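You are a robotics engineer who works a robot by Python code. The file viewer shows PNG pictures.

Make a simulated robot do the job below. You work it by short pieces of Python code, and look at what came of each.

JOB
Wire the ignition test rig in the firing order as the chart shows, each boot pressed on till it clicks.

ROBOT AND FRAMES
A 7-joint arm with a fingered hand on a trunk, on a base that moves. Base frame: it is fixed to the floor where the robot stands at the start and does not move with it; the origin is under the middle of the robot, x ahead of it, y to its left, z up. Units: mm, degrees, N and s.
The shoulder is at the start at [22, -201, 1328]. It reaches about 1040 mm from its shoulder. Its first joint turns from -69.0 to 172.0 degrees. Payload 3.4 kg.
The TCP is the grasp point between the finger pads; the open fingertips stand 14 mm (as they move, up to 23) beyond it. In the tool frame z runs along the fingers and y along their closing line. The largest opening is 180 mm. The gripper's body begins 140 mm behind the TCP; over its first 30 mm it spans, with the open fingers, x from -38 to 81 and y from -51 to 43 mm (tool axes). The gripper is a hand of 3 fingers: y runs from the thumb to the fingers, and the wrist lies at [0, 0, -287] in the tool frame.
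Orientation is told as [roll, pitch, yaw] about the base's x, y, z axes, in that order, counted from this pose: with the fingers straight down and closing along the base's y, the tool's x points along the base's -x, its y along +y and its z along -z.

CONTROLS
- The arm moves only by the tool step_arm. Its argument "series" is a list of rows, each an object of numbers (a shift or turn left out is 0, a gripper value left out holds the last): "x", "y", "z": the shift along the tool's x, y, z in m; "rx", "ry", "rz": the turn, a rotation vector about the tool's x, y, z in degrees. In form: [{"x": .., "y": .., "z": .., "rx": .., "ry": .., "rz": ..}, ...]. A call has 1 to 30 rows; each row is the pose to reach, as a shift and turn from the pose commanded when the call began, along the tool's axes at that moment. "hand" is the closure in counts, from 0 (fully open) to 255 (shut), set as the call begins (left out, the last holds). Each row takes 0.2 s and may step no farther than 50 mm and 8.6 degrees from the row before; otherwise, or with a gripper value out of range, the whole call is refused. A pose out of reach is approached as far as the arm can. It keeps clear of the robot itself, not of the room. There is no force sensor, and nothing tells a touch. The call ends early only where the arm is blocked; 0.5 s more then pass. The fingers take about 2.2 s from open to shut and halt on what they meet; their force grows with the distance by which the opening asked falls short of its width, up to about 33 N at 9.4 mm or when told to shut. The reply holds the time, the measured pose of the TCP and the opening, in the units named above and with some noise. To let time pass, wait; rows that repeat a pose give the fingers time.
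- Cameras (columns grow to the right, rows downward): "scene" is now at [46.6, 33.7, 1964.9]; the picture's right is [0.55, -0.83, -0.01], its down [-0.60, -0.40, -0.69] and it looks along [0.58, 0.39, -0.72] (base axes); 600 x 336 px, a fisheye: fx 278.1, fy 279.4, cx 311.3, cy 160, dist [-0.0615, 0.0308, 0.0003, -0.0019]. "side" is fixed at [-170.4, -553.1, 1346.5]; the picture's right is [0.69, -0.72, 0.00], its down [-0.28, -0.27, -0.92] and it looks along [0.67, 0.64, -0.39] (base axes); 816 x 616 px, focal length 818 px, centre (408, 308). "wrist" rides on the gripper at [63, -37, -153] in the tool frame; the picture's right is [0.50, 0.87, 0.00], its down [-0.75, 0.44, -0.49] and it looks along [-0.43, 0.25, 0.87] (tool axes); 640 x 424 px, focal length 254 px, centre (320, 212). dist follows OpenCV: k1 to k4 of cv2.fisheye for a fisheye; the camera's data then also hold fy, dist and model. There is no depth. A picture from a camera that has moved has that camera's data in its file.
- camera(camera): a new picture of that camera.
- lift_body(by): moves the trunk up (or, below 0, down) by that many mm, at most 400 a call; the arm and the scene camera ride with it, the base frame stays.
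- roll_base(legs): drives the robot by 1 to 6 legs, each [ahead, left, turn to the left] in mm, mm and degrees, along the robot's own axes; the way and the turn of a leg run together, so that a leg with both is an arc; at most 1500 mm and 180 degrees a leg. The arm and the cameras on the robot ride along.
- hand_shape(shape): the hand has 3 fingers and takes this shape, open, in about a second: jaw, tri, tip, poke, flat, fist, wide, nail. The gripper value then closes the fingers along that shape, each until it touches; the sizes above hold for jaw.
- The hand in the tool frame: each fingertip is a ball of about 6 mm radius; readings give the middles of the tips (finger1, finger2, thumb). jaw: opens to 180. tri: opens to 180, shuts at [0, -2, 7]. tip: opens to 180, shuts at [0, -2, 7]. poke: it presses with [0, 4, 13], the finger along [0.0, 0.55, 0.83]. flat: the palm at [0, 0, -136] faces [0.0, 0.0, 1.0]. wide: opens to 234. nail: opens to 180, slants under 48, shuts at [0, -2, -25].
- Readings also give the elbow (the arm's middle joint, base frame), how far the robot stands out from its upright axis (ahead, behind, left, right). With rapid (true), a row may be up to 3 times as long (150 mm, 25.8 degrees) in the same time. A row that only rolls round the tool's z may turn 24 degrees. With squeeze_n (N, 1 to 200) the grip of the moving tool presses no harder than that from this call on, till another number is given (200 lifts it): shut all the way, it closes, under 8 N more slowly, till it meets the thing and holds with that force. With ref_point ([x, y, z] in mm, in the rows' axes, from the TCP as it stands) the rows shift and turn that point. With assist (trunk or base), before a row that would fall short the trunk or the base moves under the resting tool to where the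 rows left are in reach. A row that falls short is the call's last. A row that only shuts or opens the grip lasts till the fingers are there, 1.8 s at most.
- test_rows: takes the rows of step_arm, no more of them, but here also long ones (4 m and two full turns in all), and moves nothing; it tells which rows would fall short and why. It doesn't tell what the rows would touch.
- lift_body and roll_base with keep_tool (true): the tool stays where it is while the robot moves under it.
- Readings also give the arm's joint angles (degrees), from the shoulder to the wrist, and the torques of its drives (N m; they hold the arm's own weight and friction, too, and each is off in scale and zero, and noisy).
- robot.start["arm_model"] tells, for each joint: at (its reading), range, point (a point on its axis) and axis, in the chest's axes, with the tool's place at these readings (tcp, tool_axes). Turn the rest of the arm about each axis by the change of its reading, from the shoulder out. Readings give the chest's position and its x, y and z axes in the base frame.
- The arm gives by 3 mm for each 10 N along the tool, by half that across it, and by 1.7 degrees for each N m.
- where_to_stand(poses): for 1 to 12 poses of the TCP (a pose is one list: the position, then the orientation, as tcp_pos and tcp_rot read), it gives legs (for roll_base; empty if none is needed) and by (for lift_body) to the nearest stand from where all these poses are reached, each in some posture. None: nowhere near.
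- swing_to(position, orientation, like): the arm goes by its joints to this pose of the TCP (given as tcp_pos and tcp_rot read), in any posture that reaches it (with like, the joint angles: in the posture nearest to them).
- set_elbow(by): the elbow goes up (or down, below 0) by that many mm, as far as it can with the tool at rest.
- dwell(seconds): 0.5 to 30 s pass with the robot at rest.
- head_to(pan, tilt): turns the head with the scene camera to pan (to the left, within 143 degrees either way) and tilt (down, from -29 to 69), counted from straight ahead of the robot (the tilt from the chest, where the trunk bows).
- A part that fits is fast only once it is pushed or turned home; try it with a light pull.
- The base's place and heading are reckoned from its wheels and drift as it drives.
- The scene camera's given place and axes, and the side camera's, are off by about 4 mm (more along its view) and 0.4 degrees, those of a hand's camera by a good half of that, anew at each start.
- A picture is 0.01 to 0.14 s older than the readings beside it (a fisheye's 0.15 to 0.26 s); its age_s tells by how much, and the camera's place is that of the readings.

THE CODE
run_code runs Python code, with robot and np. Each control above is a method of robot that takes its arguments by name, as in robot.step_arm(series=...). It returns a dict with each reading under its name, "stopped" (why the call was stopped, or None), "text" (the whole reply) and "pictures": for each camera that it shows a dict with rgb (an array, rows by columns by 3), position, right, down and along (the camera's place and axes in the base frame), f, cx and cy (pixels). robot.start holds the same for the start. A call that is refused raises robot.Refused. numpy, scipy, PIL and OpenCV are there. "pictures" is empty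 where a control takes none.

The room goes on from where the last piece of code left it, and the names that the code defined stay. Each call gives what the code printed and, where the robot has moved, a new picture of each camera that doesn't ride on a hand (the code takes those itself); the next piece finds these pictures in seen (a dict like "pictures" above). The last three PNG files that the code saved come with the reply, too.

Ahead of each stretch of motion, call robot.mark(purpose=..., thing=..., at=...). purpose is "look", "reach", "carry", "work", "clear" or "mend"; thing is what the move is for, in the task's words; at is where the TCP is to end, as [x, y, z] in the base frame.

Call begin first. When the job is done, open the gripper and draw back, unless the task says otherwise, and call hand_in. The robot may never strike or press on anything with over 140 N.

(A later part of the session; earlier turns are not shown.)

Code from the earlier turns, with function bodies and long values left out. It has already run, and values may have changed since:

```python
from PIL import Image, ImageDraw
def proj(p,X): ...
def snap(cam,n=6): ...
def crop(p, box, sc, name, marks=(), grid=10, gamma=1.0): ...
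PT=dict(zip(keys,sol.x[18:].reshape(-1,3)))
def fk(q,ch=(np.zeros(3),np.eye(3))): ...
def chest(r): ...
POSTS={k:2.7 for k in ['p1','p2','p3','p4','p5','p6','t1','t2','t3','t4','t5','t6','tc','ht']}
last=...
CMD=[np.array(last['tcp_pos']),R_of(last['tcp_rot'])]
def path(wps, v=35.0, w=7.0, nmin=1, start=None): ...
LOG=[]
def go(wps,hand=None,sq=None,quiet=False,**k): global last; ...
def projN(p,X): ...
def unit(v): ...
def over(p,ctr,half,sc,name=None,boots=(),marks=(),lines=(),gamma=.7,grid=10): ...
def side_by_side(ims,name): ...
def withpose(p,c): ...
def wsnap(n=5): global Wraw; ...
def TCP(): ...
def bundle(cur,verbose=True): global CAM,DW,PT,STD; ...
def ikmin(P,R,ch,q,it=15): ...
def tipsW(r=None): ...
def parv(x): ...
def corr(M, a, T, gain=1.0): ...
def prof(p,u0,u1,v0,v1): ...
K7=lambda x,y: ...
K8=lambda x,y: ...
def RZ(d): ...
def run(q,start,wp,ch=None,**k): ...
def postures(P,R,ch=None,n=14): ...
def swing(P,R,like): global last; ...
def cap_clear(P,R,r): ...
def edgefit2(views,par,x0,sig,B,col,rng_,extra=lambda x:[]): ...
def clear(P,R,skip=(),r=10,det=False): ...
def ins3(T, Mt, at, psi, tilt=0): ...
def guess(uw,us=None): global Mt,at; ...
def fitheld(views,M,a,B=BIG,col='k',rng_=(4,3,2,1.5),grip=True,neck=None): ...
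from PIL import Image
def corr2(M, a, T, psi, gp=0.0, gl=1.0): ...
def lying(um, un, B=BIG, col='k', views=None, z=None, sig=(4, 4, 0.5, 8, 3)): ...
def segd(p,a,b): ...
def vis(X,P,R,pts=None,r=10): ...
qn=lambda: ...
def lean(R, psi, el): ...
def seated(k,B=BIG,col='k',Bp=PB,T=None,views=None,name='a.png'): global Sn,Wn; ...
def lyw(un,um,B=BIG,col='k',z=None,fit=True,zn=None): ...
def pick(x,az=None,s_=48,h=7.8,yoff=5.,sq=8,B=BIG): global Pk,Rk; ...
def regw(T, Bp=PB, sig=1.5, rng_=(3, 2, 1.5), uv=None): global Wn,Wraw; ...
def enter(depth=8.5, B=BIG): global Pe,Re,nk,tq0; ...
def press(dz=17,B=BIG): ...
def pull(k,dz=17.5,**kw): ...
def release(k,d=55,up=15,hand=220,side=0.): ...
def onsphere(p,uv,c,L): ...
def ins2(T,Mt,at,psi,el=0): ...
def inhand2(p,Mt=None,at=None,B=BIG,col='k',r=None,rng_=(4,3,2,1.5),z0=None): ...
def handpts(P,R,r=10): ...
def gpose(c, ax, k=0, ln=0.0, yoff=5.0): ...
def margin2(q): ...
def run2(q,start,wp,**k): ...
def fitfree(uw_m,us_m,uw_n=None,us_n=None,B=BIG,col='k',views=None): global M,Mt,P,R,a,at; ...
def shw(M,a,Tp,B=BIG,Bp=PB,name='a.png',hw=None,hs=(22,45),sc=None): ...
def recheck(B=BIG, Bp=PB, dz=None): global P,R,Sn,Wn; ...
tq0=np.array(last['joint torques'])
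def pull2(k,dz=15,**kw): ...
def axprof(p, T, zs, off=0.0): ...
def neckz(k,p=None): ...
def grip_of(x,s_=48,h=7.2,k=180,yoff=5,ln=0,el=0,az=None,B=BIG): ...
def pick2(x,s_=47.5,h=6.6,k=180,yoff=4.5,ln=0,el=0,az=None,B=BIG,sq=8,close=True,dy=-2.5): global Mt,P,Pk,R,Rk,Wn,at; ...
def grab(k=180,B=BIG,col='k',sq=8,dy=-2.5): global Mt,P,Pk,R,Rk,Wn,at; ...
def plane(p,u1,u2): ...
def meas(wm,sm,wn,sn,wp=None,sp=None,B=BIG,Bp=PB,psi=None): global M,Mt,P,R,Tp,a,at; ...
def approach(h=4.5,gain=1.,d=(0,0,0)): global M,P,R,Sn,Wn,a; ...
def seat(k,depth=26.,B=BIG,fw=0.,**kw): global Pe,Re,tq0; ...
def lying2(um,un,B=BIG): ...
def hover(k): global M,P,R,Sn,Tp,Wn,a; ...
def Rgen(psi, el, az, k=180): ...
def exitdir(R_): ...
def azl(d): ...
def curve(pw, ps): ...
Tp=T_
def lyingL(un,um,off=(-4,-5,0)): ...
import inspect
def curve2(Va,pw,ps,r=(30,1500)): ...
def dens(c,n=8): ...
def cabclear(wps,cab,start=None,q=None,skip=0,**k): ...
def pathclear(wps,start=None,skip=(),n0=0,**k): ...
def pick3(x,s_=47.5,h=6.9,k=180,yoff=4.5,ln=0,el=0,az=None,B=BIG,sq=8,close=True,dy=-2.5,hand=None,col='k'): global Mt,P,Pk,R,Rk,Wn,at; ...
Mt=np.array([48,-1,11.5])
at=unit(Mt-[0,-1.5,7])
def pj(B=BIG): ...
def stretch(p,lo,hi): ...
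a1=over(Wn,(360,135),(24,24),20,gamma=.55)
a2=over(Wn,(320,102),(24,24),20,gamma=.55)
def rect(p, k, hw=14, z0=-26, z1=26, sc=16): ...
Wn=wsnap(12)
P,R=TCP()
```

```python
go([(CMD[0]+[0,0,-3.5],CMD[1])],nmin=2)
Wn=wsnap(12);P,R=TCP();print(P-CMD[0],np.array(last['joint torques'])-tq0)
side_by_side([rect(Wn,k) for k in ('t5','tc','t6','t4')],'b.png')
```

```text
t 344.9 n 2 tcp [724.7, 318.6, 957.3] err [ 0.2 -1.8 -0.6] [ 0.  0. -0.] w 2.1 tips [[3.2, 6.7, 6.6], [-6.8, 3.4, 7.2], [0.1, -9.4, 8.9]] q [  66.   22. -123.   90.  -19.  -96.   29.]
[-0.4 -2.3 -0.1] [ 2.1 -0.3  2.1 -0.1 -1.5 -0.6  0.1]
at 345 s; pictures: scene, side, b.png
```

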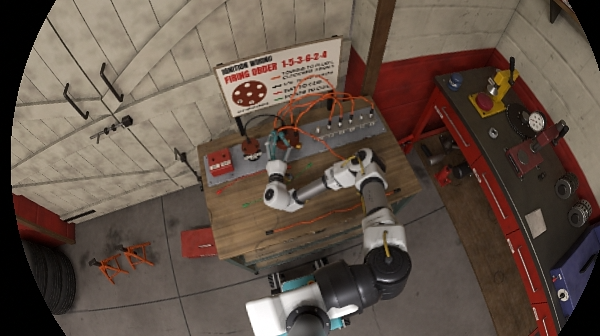

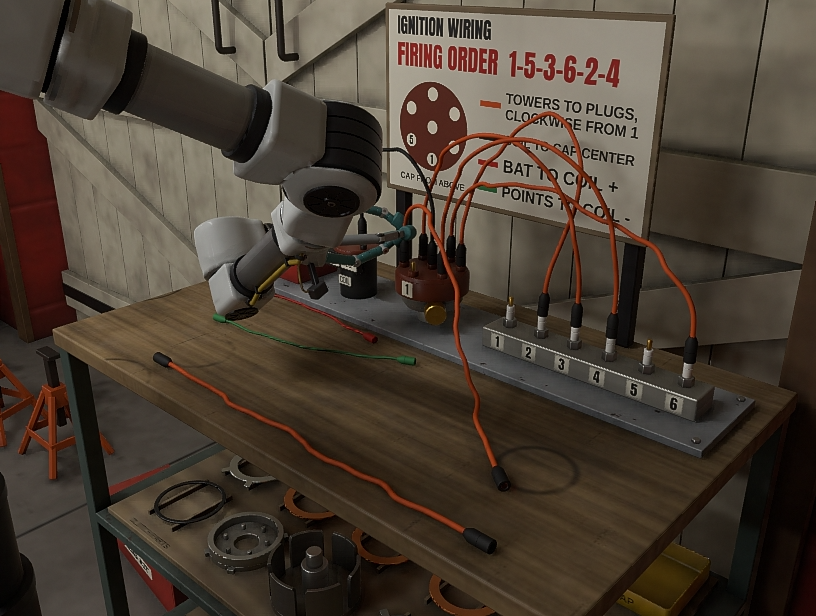

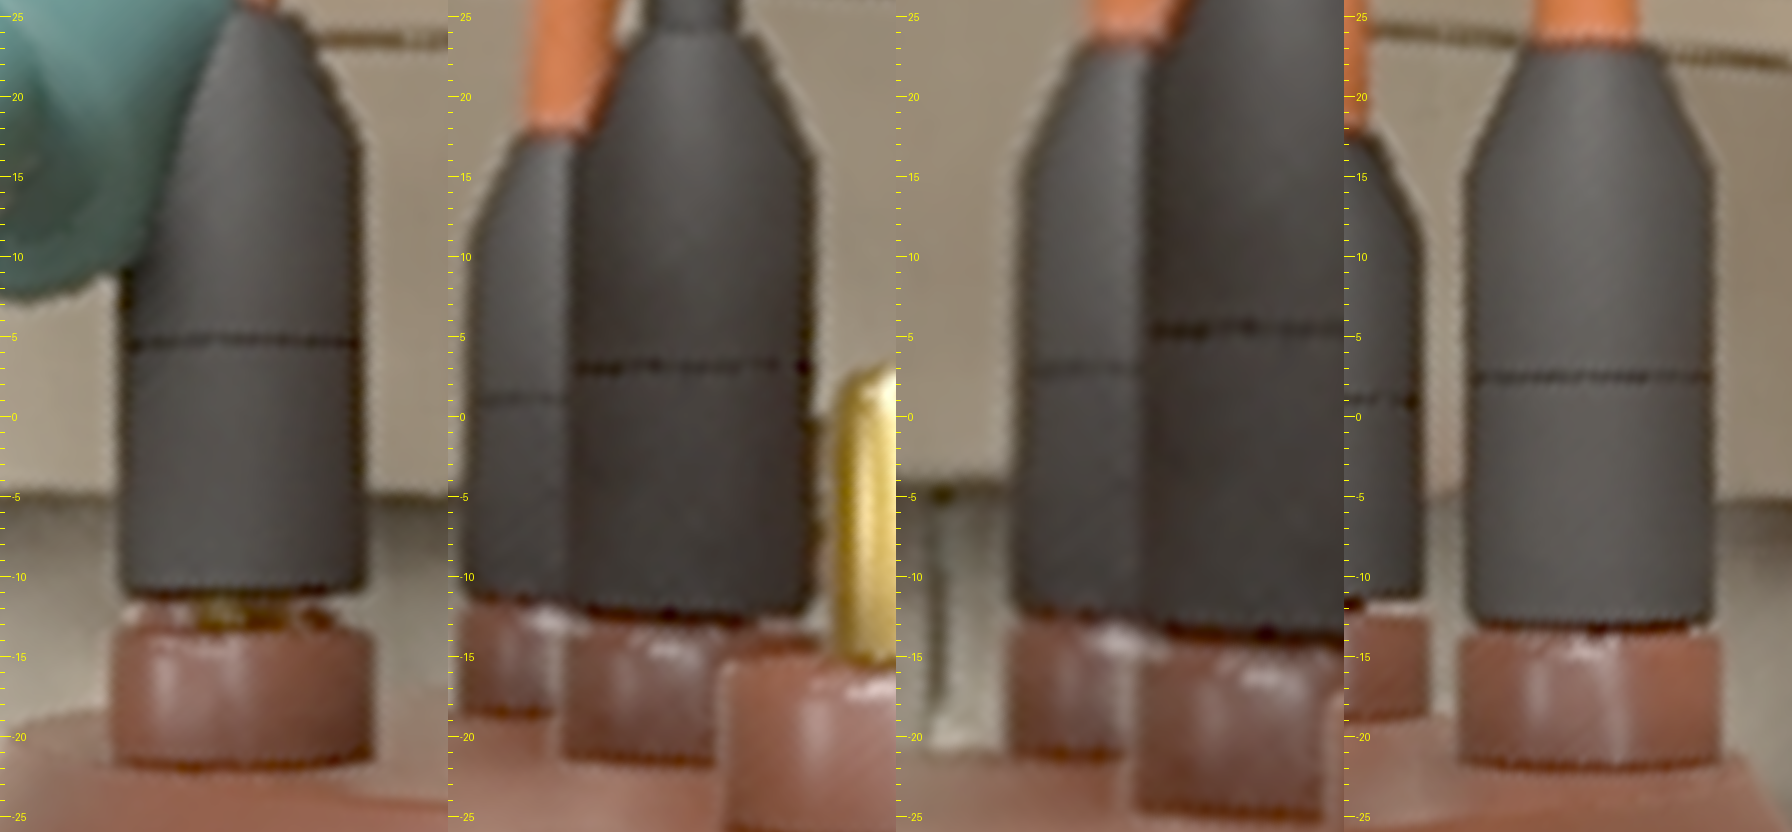

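```python
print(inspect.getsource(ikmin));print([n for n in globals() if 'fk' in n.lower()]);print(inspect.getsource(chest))
print(len(LOG))
for i,r in enumerate(LOG):
    p=np.array(r['tcp_pos']);d={k:np.hypot(*(p[:2]-PT[k][:2])) for k in POSTS};k=min(d,key=d.get)
    if d[k]<22 and p[2]<PT[k][2]+80: print(i,r['t'],k,(p-PT[k]).round(1),r['gripper_width'],np.round(r['joint torques'],1))
```

```text
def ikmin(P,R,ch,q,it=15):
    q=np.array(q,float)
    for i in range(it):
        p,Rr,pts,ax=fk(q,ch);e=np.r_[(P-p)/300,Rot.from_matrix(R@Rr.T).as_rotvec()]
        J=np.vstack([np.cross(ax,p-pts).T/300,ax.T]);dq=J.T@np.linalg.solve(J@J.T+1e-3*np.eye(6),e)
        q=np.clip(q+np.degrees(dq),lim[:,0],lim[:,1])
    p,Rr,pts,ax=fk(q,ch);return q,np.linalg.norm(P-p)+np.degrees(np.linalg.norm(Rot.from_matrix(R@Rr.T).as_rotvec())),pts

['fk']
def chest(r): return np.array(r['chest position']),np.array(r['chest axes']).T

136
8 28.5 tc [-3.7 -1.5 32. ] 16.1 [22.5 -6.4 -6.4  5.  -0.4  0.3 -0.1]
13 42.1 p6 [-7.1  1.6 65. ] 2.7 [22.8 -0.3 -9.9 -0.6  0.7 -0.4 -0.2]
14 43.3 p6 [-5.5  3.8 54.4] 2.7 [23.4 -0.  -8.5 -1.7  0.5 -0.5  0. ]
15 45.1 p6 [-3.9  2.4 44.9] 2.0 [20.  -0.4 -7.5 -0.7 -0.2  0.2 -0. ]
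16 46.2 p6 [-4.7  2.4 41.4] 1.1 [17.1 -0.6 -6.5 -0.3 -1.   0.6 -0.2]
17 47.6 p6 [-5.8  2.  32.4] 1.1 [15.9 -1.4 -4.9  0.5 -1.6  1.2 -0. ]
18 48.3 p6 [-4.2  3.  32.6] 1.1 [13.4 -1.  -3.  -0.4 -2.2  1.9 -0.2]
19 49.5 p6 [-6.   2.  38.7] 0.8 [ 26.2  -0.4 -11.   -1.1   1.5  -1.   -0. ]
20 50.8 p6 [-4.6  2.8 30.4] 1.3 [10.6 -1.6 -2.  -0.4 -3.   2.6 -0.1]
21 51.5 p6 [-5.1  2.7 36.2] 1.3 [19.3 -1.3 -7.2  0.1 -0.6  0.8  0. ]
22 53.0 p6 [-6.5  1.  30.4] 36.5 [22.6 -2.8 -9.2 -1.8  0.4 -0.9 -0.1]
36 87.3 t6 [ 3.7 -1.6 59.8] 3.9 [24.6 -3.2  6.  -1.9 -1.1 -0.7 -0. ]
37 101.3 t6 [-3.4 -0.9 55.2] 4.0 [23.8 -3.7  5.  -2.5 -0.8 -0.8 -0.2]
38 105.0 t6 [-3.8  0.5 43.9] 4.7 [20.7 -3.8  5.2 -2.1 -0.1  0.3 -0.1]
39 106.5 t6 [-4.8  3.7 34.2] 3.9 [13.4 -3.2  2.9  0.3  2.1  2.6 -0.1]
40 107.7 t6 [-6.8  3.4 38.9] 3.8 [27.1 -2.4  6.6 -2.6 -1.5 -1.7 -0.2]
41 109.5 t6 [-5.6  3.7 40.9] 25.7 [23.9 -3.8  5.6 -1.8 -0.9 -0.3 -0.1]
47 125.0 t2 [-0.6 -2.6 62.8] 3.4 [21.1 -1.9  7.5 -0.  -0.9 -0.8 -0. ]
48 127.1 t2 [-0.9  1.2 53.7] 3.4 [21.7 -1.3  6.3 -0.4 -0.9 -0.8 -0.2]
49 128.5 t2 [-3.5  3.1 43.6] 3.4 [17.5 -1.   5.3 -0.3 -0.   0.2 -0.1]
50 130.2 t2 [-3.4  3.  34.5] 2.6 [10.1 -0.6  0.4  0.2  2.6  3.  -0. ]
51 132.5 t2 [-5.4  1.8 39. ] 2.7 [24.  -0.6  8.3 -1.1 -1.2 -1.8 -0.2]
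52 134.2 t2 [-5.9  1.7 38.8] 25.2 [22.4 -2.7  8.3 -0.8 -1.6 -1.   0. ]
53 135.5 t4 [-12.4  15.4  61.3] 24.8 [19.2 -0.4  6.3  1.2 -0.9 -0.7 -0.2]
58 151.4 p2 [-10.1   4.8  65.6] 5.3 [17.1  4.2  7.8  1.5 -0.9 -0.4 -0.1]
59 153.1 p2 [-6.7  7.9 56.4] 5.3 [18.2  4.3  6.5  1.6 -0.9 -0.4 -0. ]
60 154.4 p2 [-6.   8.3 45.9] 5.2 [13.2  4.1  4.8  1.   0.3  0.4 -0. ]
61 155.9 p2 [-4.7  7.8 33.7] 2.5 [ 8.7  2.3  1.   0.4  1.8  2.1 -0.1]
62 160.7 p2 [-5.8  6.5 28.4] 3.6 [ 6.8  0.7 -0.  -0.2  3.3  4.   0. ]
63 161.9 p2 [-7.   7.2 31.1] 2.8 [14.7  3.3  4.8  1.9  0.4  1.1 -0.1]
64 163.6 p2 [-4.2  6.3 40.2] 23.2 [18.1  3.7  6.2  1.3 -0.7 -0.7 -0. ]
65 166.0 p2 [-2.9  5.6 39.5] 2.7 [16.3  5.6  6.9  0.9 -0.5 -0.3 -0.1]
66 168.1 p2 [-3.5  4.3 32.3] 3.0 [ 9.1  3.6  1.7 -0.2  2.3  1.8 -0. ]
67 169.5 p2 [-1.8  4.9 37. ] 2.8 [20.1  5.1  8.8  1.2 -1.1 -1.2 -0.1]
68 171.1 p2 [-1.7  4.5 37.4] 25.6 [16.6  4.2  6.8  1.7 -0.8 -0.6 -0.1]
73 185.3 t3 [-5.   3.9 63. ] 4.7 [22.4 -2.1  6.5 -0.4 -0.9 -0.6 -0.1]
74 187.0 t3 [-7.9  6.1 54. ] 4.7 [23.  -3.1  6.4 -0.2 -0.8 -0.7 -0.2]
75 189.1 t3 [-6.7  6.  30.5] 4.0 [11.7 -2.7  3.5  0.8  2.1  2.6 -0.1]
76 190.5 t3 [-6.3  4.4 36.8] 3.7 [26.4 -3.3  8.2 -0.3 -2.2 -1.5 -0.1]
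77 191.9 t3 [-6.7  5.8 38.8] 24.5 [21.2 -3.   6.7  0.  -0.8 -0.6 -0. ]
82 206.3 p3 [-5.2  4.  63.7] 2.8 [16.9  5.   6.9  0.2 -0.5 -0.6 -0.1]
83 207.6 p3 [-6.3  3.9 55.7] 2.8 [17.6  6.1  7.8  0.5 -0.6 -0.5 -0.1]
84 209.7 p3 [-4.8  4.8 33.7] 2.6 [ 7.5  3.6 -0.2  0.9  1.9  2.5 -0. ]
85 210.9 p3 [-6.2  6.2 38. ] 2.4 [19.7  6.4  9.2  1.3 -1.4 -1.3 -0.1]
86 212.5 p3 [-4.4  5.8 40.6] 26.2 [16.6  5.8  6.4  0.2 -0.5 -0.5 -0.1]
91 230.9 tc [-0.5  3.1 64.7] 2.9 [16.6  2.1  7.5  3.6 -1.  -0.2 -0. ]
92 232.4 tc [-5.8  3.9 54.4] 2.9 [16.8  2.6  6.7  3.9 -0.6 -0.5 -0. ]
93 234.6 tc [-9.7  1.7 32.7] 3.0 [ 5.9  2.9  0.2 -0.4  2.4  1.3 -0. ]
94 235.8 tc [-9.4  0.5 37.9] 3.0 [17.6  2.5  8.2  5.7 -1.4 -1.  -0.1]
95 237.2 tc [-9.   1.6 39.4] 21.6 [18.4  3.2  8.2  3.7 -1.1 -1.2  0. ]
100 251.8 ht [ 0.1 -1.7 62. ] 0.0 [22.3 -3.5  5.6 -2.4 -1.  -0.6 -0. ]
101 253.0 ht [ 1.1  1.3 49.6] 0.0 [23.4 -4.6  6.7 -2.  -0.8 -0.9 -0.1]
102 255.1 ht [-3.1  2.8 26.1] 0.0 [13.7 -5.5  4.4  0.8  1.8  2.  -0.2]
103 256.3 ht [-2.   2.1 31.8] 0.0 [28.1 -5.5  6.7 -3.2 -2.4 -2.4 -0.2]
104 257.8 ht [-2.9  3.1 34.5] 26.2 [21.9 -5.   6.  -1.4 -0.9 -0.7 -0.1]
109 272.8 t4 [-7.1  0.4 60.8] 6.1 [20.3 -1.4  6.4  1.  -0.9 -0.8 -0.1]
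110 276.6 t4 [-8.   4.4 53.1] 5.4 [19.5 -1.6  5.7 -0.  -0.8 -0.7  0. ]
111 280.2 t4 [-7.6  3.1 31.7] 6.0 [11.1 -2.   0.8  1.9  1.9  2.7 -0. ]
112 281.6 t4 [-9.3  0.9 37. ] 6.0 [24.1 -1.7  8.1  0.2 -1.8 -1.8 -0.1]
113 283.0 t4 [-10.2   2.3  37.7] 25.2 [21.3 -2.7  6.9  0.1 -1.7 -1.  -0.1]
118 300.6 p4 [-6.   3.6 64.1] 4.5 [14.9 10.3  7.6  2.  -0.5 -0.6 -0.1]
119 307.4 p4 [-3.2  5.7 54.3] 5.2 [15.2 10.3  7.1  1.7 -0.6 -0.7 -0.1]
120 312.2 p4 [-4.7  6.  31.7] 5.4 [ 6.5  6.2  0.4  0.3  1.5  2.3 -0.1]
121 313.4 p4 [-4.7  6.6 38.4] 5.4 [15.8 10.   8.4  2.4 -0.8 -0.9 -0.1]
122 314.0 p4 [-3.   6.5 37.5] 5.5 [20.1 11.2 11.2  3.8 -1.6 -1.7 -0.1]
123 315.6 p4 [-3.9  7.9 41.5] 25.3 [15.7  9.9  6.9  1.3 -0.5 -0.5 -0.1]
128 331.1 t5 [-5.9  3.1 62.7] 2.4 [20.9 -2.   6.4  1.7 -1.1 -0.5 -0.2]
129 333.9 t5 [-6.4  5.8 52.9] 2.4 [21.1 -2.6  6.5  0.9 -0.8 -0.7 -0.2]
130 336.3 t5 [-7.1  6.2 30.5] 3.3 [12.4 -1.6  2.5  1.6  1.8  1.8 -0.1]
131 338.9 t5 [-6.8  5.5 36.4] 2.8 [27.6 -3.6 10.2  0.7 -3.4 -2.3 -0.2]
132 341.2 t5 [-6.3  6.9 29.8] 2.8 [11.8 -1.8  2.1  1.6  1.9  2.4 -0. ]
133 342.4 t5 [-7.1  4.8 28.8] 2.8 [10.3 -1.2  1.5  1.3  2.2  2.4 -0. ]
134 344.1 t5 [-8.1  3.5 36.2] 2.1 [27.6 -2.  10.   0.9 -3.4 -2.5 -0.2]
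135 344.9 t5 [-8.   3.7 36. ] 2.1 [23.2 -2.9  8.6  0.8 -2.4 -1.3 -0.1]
at 345 s; pictures: none, as the robot has not moved
```

```python
def force(r,r0):
    q=np.array(r['joint angles']);p,Rr,pts,ax=fk(q,chest(r));J=np.cross(ax,(p+Rr@[0,0,8]-pts)/1000)
    dt=np.array(r['joint torques'])-np.array(r0['joint torques']);w=1/np.array([1.2,1.2,.8,.8,.2,.2,.2])
    F=np.linalg.lstsq(J*w[:,None],dt*w,rcond=None)[0];return F
for k,i0,ii in [('p6',14,range(15,22)),('t6',37,range(38,42)),('t2',48,range(49,53)),('p2',59,range(60,69)),('t3',74,range(75,78)),('p3',83,range(84,87)),('tc',92,range(93,96)),('ht',101,range(102,105)),('t4',110,range(111,114)),('p4',119,range(120,124)),('t5',129,range(130,136))]:
    print(k,[(i,round(float(LOG[i]['tcp_pos'][2]-PT[k][2]),1),force(LOG[i],LOG[i0]).round(1).tolist()) for i in ii])
```

```text
p6 [(15, 44.9, [-1.1, -0.5, -3.4]), (16, 41.4, [-2.1, 0.1, -6.3]), (17, 32.4, [-2.6, -0.2, -9.2]), (18, 32.6, [1.4, -2.2, -14.5]), (19, 38.7, [-1.8, 0.3, 5.1]), (20, 30.4, [3.2, -3.4, -19.1]), (21, 36.2, [-1.1, -1.3, -5.3])]
t6 [(38, 43.9, [1.6, 0.3, -4.2]), (39, 34.2, [2.5, 0.1, -14.8]), (40, 38.9, [-0.4, -0.4, 3.8]), (41, 40.9, [1.1, 0.9, -0.9])]
t2 [(49, 43.6, [1.0, 0.1, -4.6]), (50, 34.5, [4.4, 0.0, -17.4]), (51, 39.0, [0.4, -1.3, 3.4]), (52, 38.8, [1.6, 1.2, 2.1])]
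p2 [(60, 45.9, [-0.4, 0.0, -5.1]), (61, 33.7, [1.3, 0.9, -13.2]), (62, 28.4, [9.2, 0.5, -20.7]), (63, 31.1, [3.1, 0.7, -6.4]), (64, 40.2, [-1.0, -0.5, -0.1]), (65, 39.5, [0.8, -0.9, -1.3]), (66, 32.3, [2.6, -1.3, -13.7]), (67, 37.0, [0.7, -1.8, 2.7]), (68, 37.4, [-2.0, -0.0, 0.2])]
t3 [(75, 30.5, [3.0, 1.2, -14.7]), (76, 36.8, [0.0, 0.9, 5.3]), (77, 38.8, [-0.6, 0.5, -0.5])]
p3 [(84, 33.7, [-1.4, 0.9, -14.6]), (85, 38.0, [-2.7, 0.6, 4.3]), (86, 40.6, [-2.0, 0.1, -0.6])]
tc [(93, 32.7, [-0.6, 0.5, -14.5]), (94, 37.9, [-2.9, -0.7, 3.4]), (95, 39.4, [-0.3, -1.5, 2.7])]
ht [(102, 26.1, [-0.7, 1.6, -12.7]), (103, 31.8, [-0.9, -0.0, 7.1]), (104, 34.5, [-1.0, 0.9, -0.3])]
t4 [(111, 31.7, [1.2, 1.2, -14.2]), (112, 37.0, [0.3, -0.2, 5.3]), (113, 37.7, [0.2, 1.2, 2.7])]
p4 [(120, 31.7, [3.3, 0.7, -14.4]), (121, 38.4, [0.1, 0.3, 1.5]), (122, 37.5, [1.1, 0.4, 6.6]), (123, 41.5, [1.7, -0.1, -0.6])]
t5 [(130, 30.5, [0.8, 0.8, -12.3]), (131, 36.4, [0.3, 1.1, 9.9]), (132, 29.8, [2.2, 1.8, -13.9]), (133, 28.8, [1.2, 1.0, -14.9]), (134, 36.2, [-0.3, 0.5, 10.2]), (135, 36.0, [-0.0, 1.3, 4.9])]
at 345 s; pictures: none, as the robot has not moved
```

```python
robot.mark(purpose='work',thing='lift the freed boot clear of tower 5',at=(CMD[0]+[0,0,16]).round().tolist())
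go([(CMD[0]+[0,0,16],CMD[1])],v=5,nmin=4)
Wn=wsnap();Sn=withpose(snap('side',14),CAM['S']);P,R=TCP();M,a=P+R@Mt,R@at
shw(M,a,Tp); pj()
side_by_side([over(stretch(Wn,10,130),(358,138),(38,46),11,gamma=1),over(stretch(Sn,5,50),(405,240),(16,26),20,gamma=1)],'b.png')
```

```text
t 346.5 n 5 tcp [724.0, 319.9, 973.4] err [-0.5 -0.5 -0.5] [-0.1  0.1 -0.1] w 2.7 tips [[3.2, 6.7, 6.6], [-4.0, 3.9, 6.2], [-0.1, -10.3, 8.1]] q [  68.   23. -122.   92.  -19.  -96.   27.]
[366.7 131.6] [405.2 251.3] [330. 174.] [404.9 230.5] [371.4 129. ] [404.3 253. ]
at 347 s; pictures: scene, side, a.png, b.png
```

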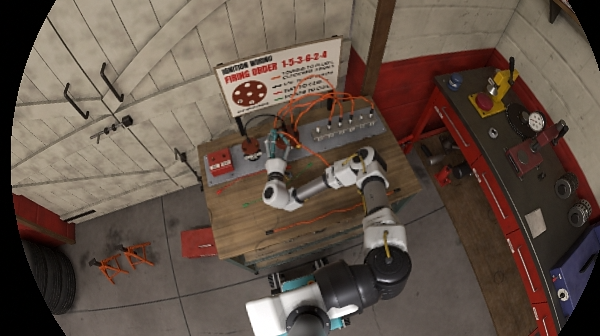

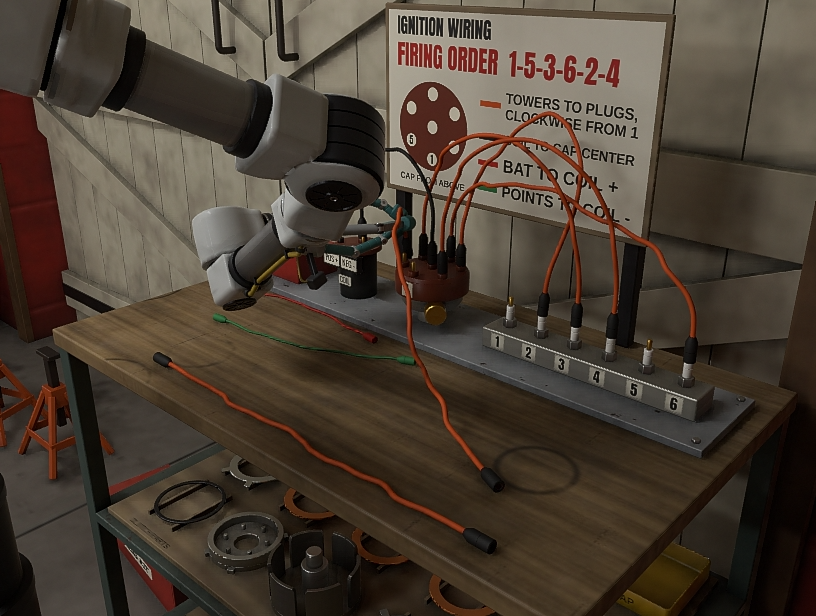

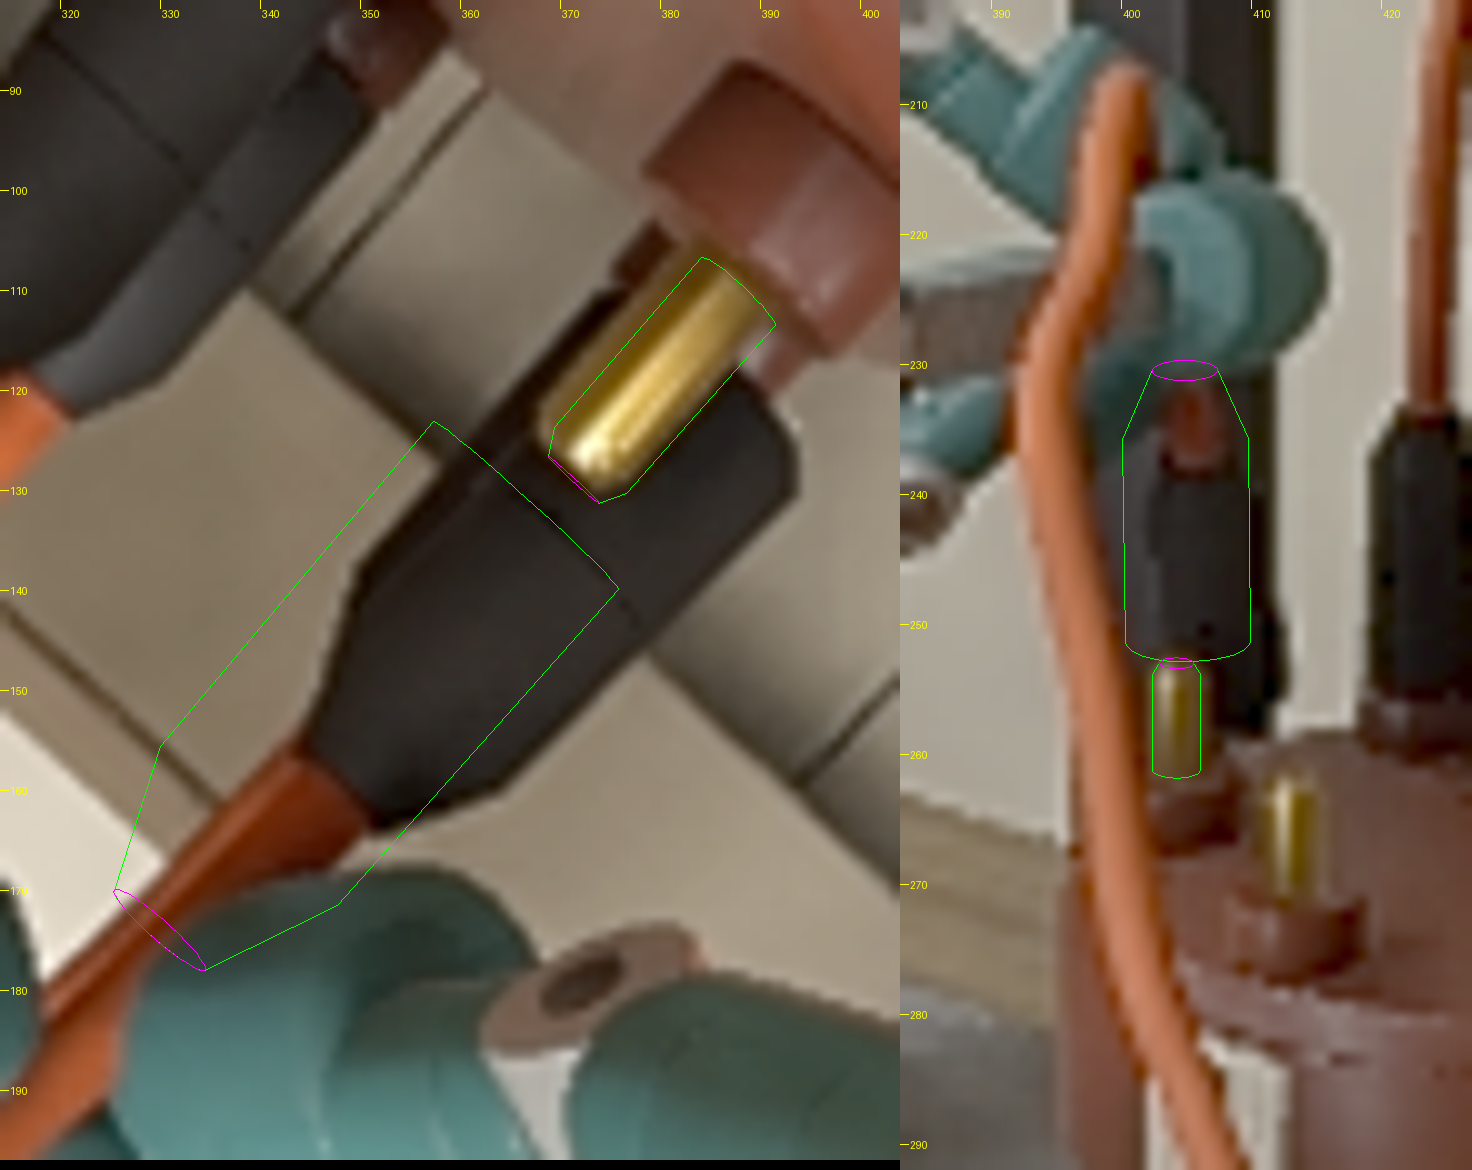

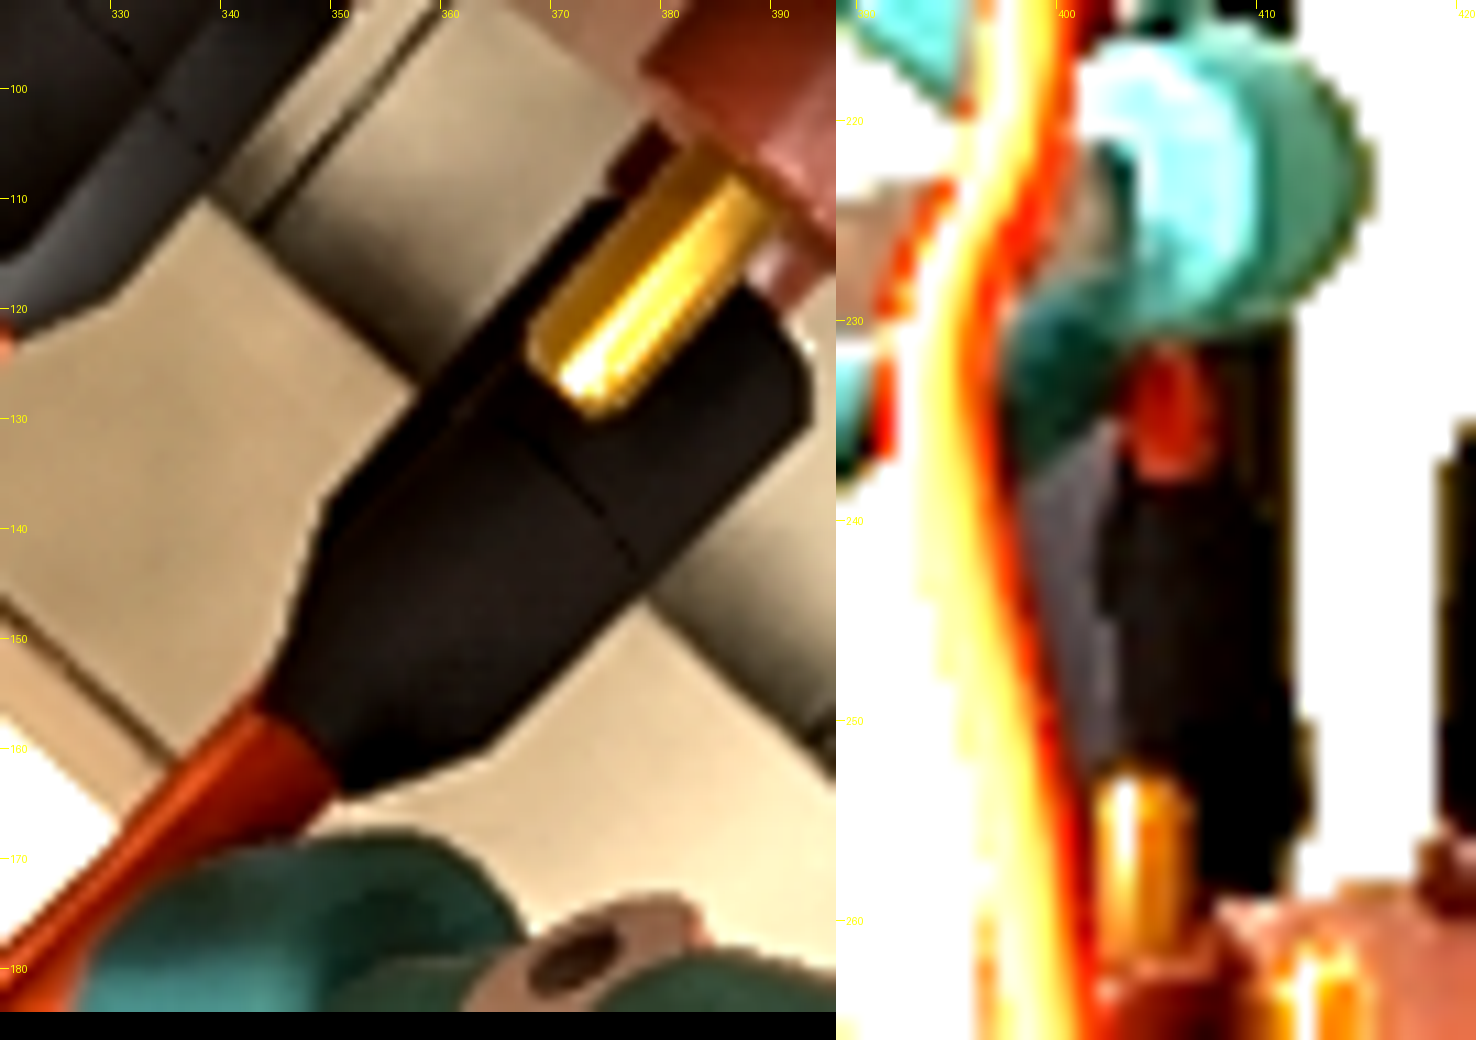

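```python
Wn=wsnap(8)
crop(Wn,(220,70,440,290),5,'a.png',gamma=.7,marks=[proj(Wn,t) for t in tipsW()])
crop(Sn,(350,185,450,300),9,'b.png',gamma=.6)
C=snap('scene',8);crop(C,(250,105,320,175),12,'c.png',gamma=.8)
print(last['fingertips'],force(last,LOG[129]))
```

```text
[[3.2, 6.7, 6.6], [-4.0, 3.9, 6.2], [-0.1, -10.3, 8.1]] [-0.9  0.4 -0.4]
at 347 s; pictures: a.png, b.png, c.png
```

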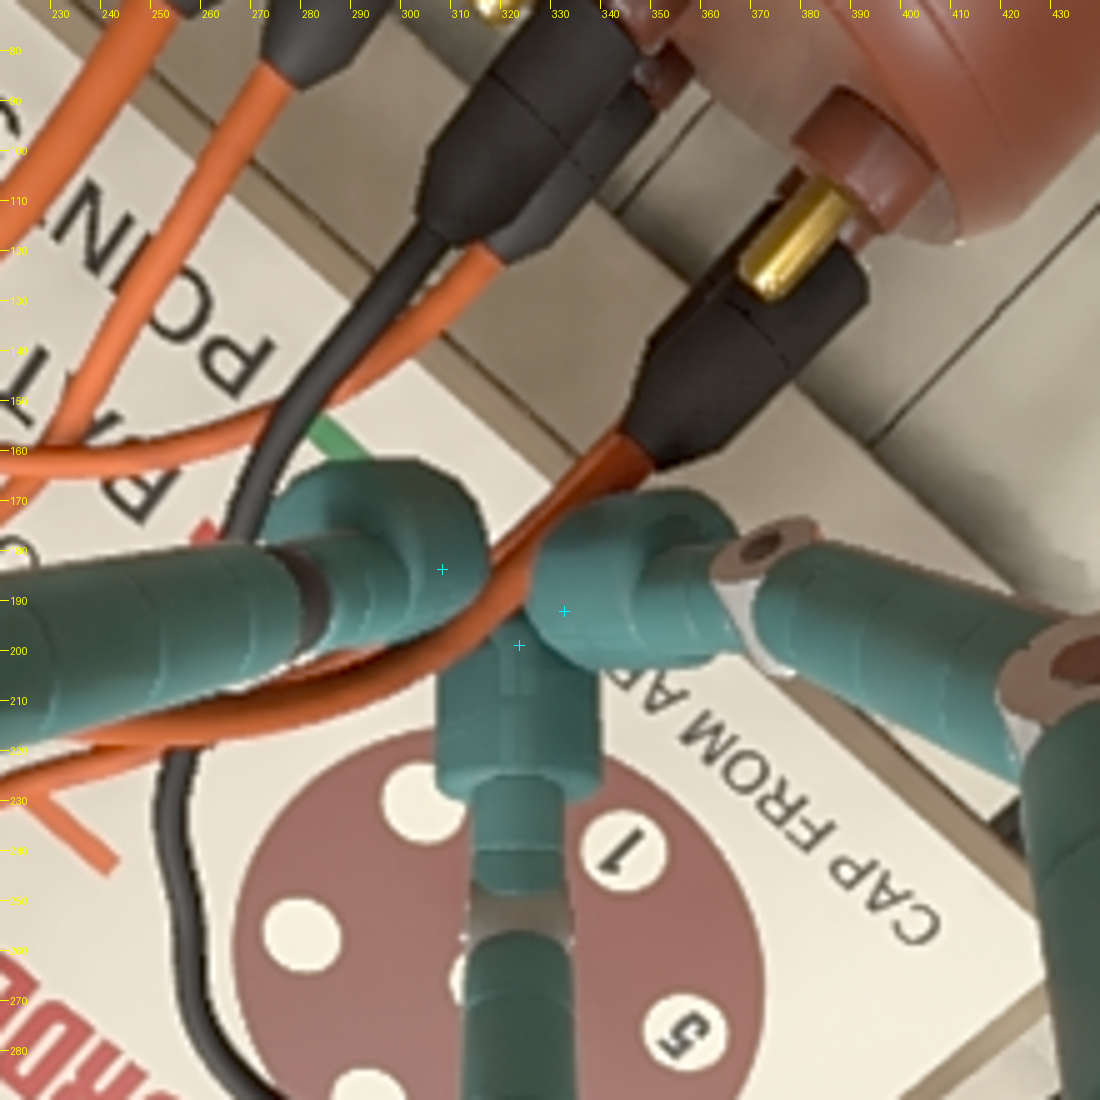

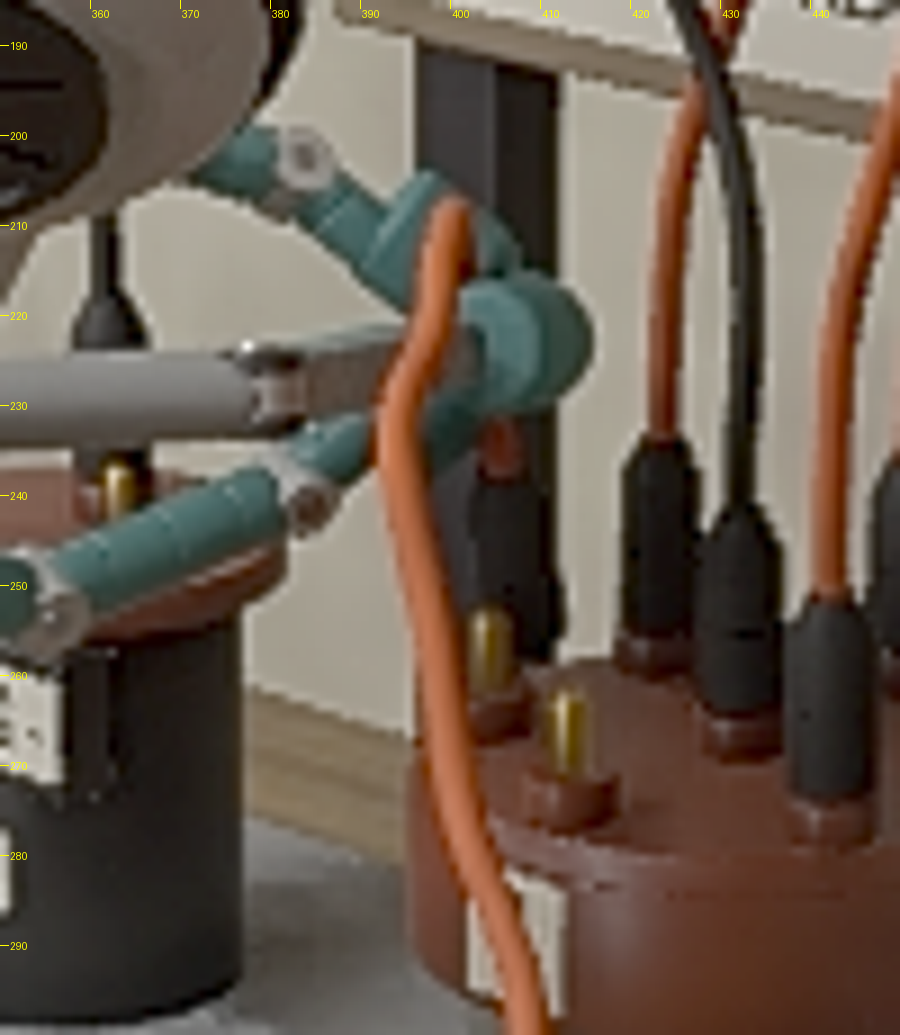

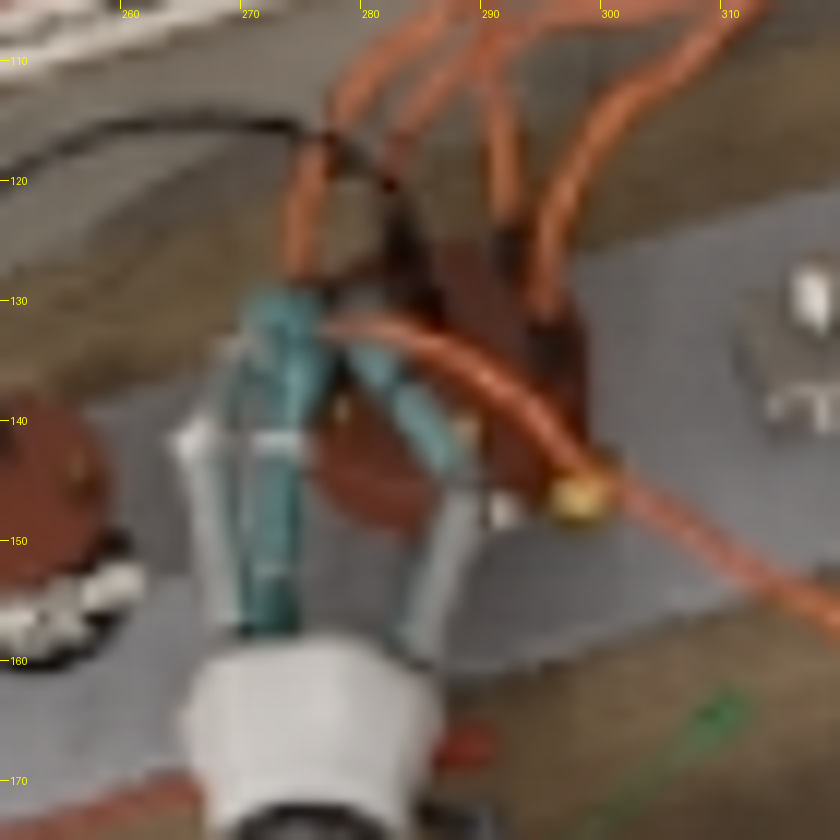

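```python
meas((385.2,124.4),(408.0,256.3),(346.7,160.0),(405.4,238.0),(370.9,127.7),(404.3,253.1))
print('tool axis',at, 'cable crossing in tool', [R.T@(c-P) for c in curve([(335,171),(322,184),(310,198),(290,207)],[(405.4,238),(405,228),(403,215),(400,208),(397,220),(394,232)])])
```

```text
mouth-post [14.   5.4 -9.1] post [731.5 313.4 922. ] res [array([ 0.5, -1.2]), array([-0.1, -0.5])] [array([-0.2,  0.5]), array([0. , 0.2])] 
lean along/left [14.2 10.2] tool mouth [56.4 15.9 24.4] neck [25.5  3.9 13.1]
tool axis [0.9 0.3 0.3] cable crossing in tool [array([15.6,  1.1, 11.3]), array([ 4.1, -2.3,  8.5]), array([-7.5, -5. ,  5.1]), array([-11.1, -16.4, -12.3])]
at 347 s; pictures: a.png
```

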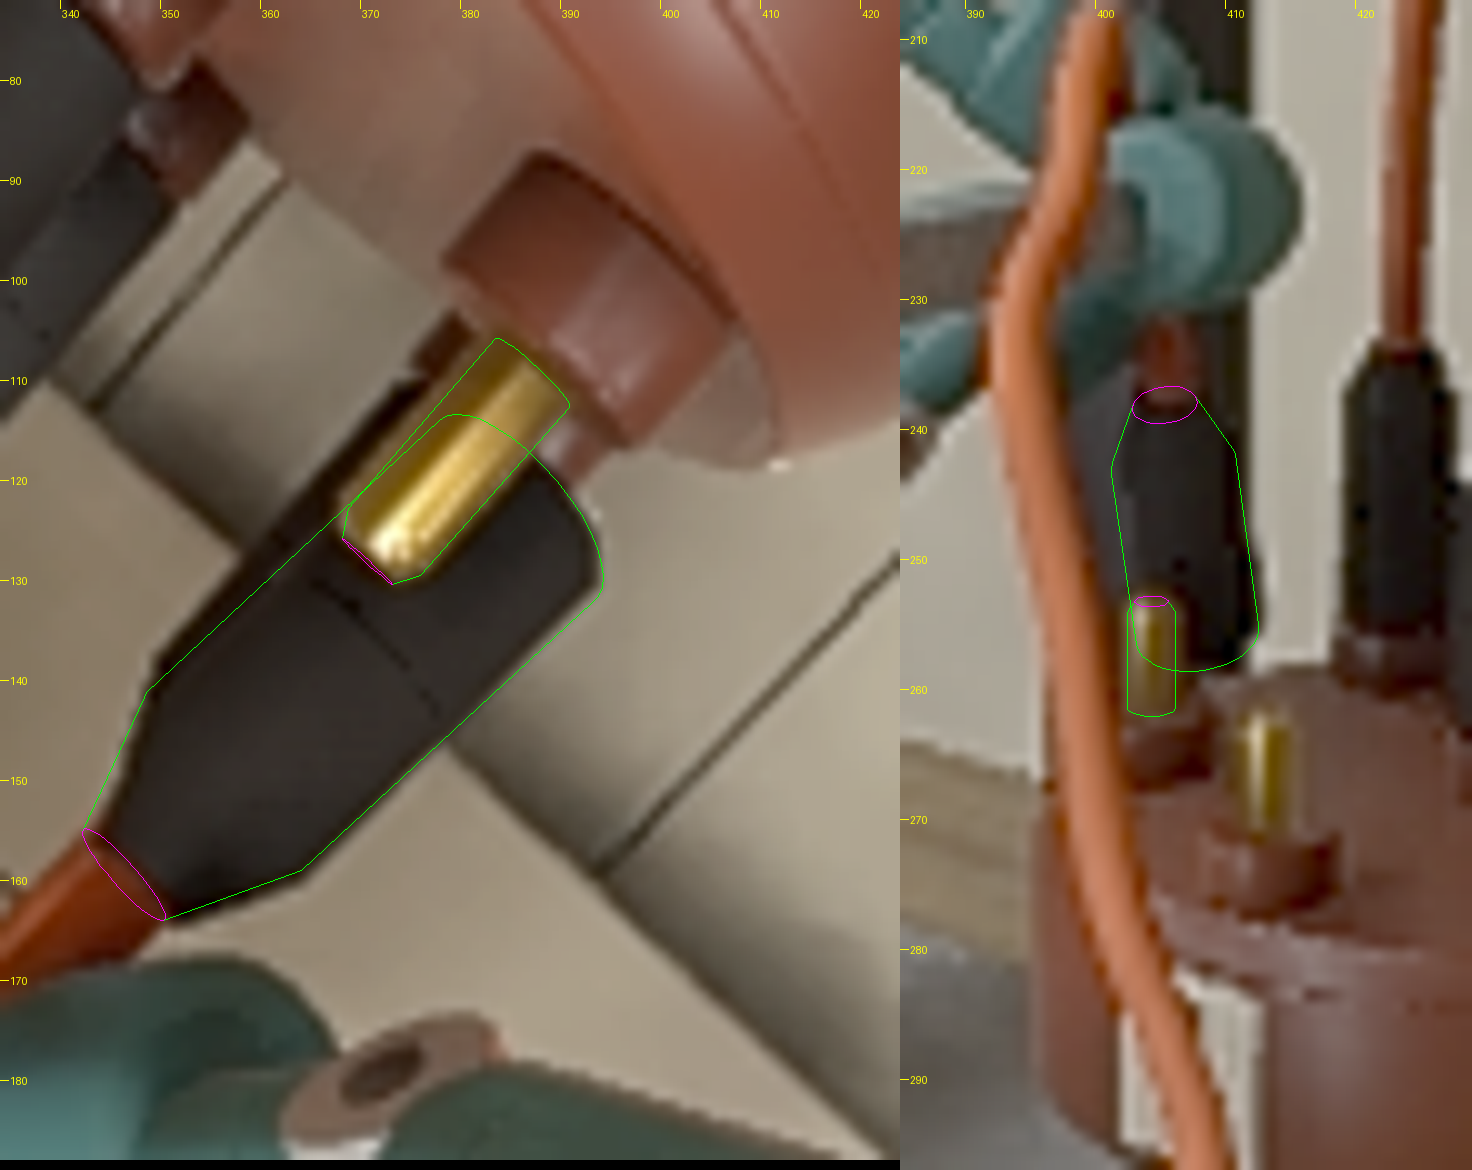

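```python
Pp,Rp=corr(M,a,Tp+[0,0,7],.85)
wps=[(CMD[0]+[1,0,17],CMD[1]),(Pp,Rp)]
print(Pp,run2(qn(),CMD,wps,v=8,w=4)[:2],clear(Pp-[0,0,40],Rp,skip=('t5',)),vis(Tp,Pp,Rp))
print([ (P_+R_@Mt-Tp).round() for P_,R_ in path(wps,v=8,w=4)])
robot.mark(purpose='mend',thing='boot that swung past tower 5',at=Pp.round().tolist())
go(wps,v=8,w=4)
Wn=wsnap();Sn=withpose(snap('side',14),CAM['S']);P,R=TCP();M,a=P+R@Mt,R@at
shw(M,a,Tp); pj()
side_by_side([over(stretch(Wn,10,130),M+[0,0,10],(38,46),11,gamma=1),over(stretch(Sn,5,50),(405,240),(16,26),20,gamma=1)],'b.png')
```

```text
[726.  320.9 992.9] (array([  73.6,   26. , -118.3,  102.4,   -4.2,  -93.4,   13.2]), {'mg': 19, 'mx': 4, 'err': 0.0, 'q6': 93, 'ez': 1174, 'tot': 56}) [('cap', 27.2), ('tc', 31.4), ('t3', 33.2)] 46.9
[array([14.,  7., -4.]), array([15.,  7.,  4.]), array([13.,  7.,  9.]), array([10.,  5.,  9.]), array([6., 4., 8.]), array([2., 3., 8.]), array([-0.,  2.,  8.])]
t 348.7 n 7 tcp [726.4, 319.4, 992.2] err [ 0.4 -1.5 -0.7] [ 0.3 -0.1  0.1] w 2.7 tips [[3.2, 6.7, 6.6], [-4.0, 3.9, 6.2], [-0.1, -10.3, 8.1]] q [  74.   26. -118.  102.   -4.  -94.   13.]
[385.7 123.2] [403.9 248.9] [346.4 159.5] [403.6 228.3] [392.9 114.4] [404.3 253.3]
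at 349 s; pictures: scene, side, a.png, b.png
```

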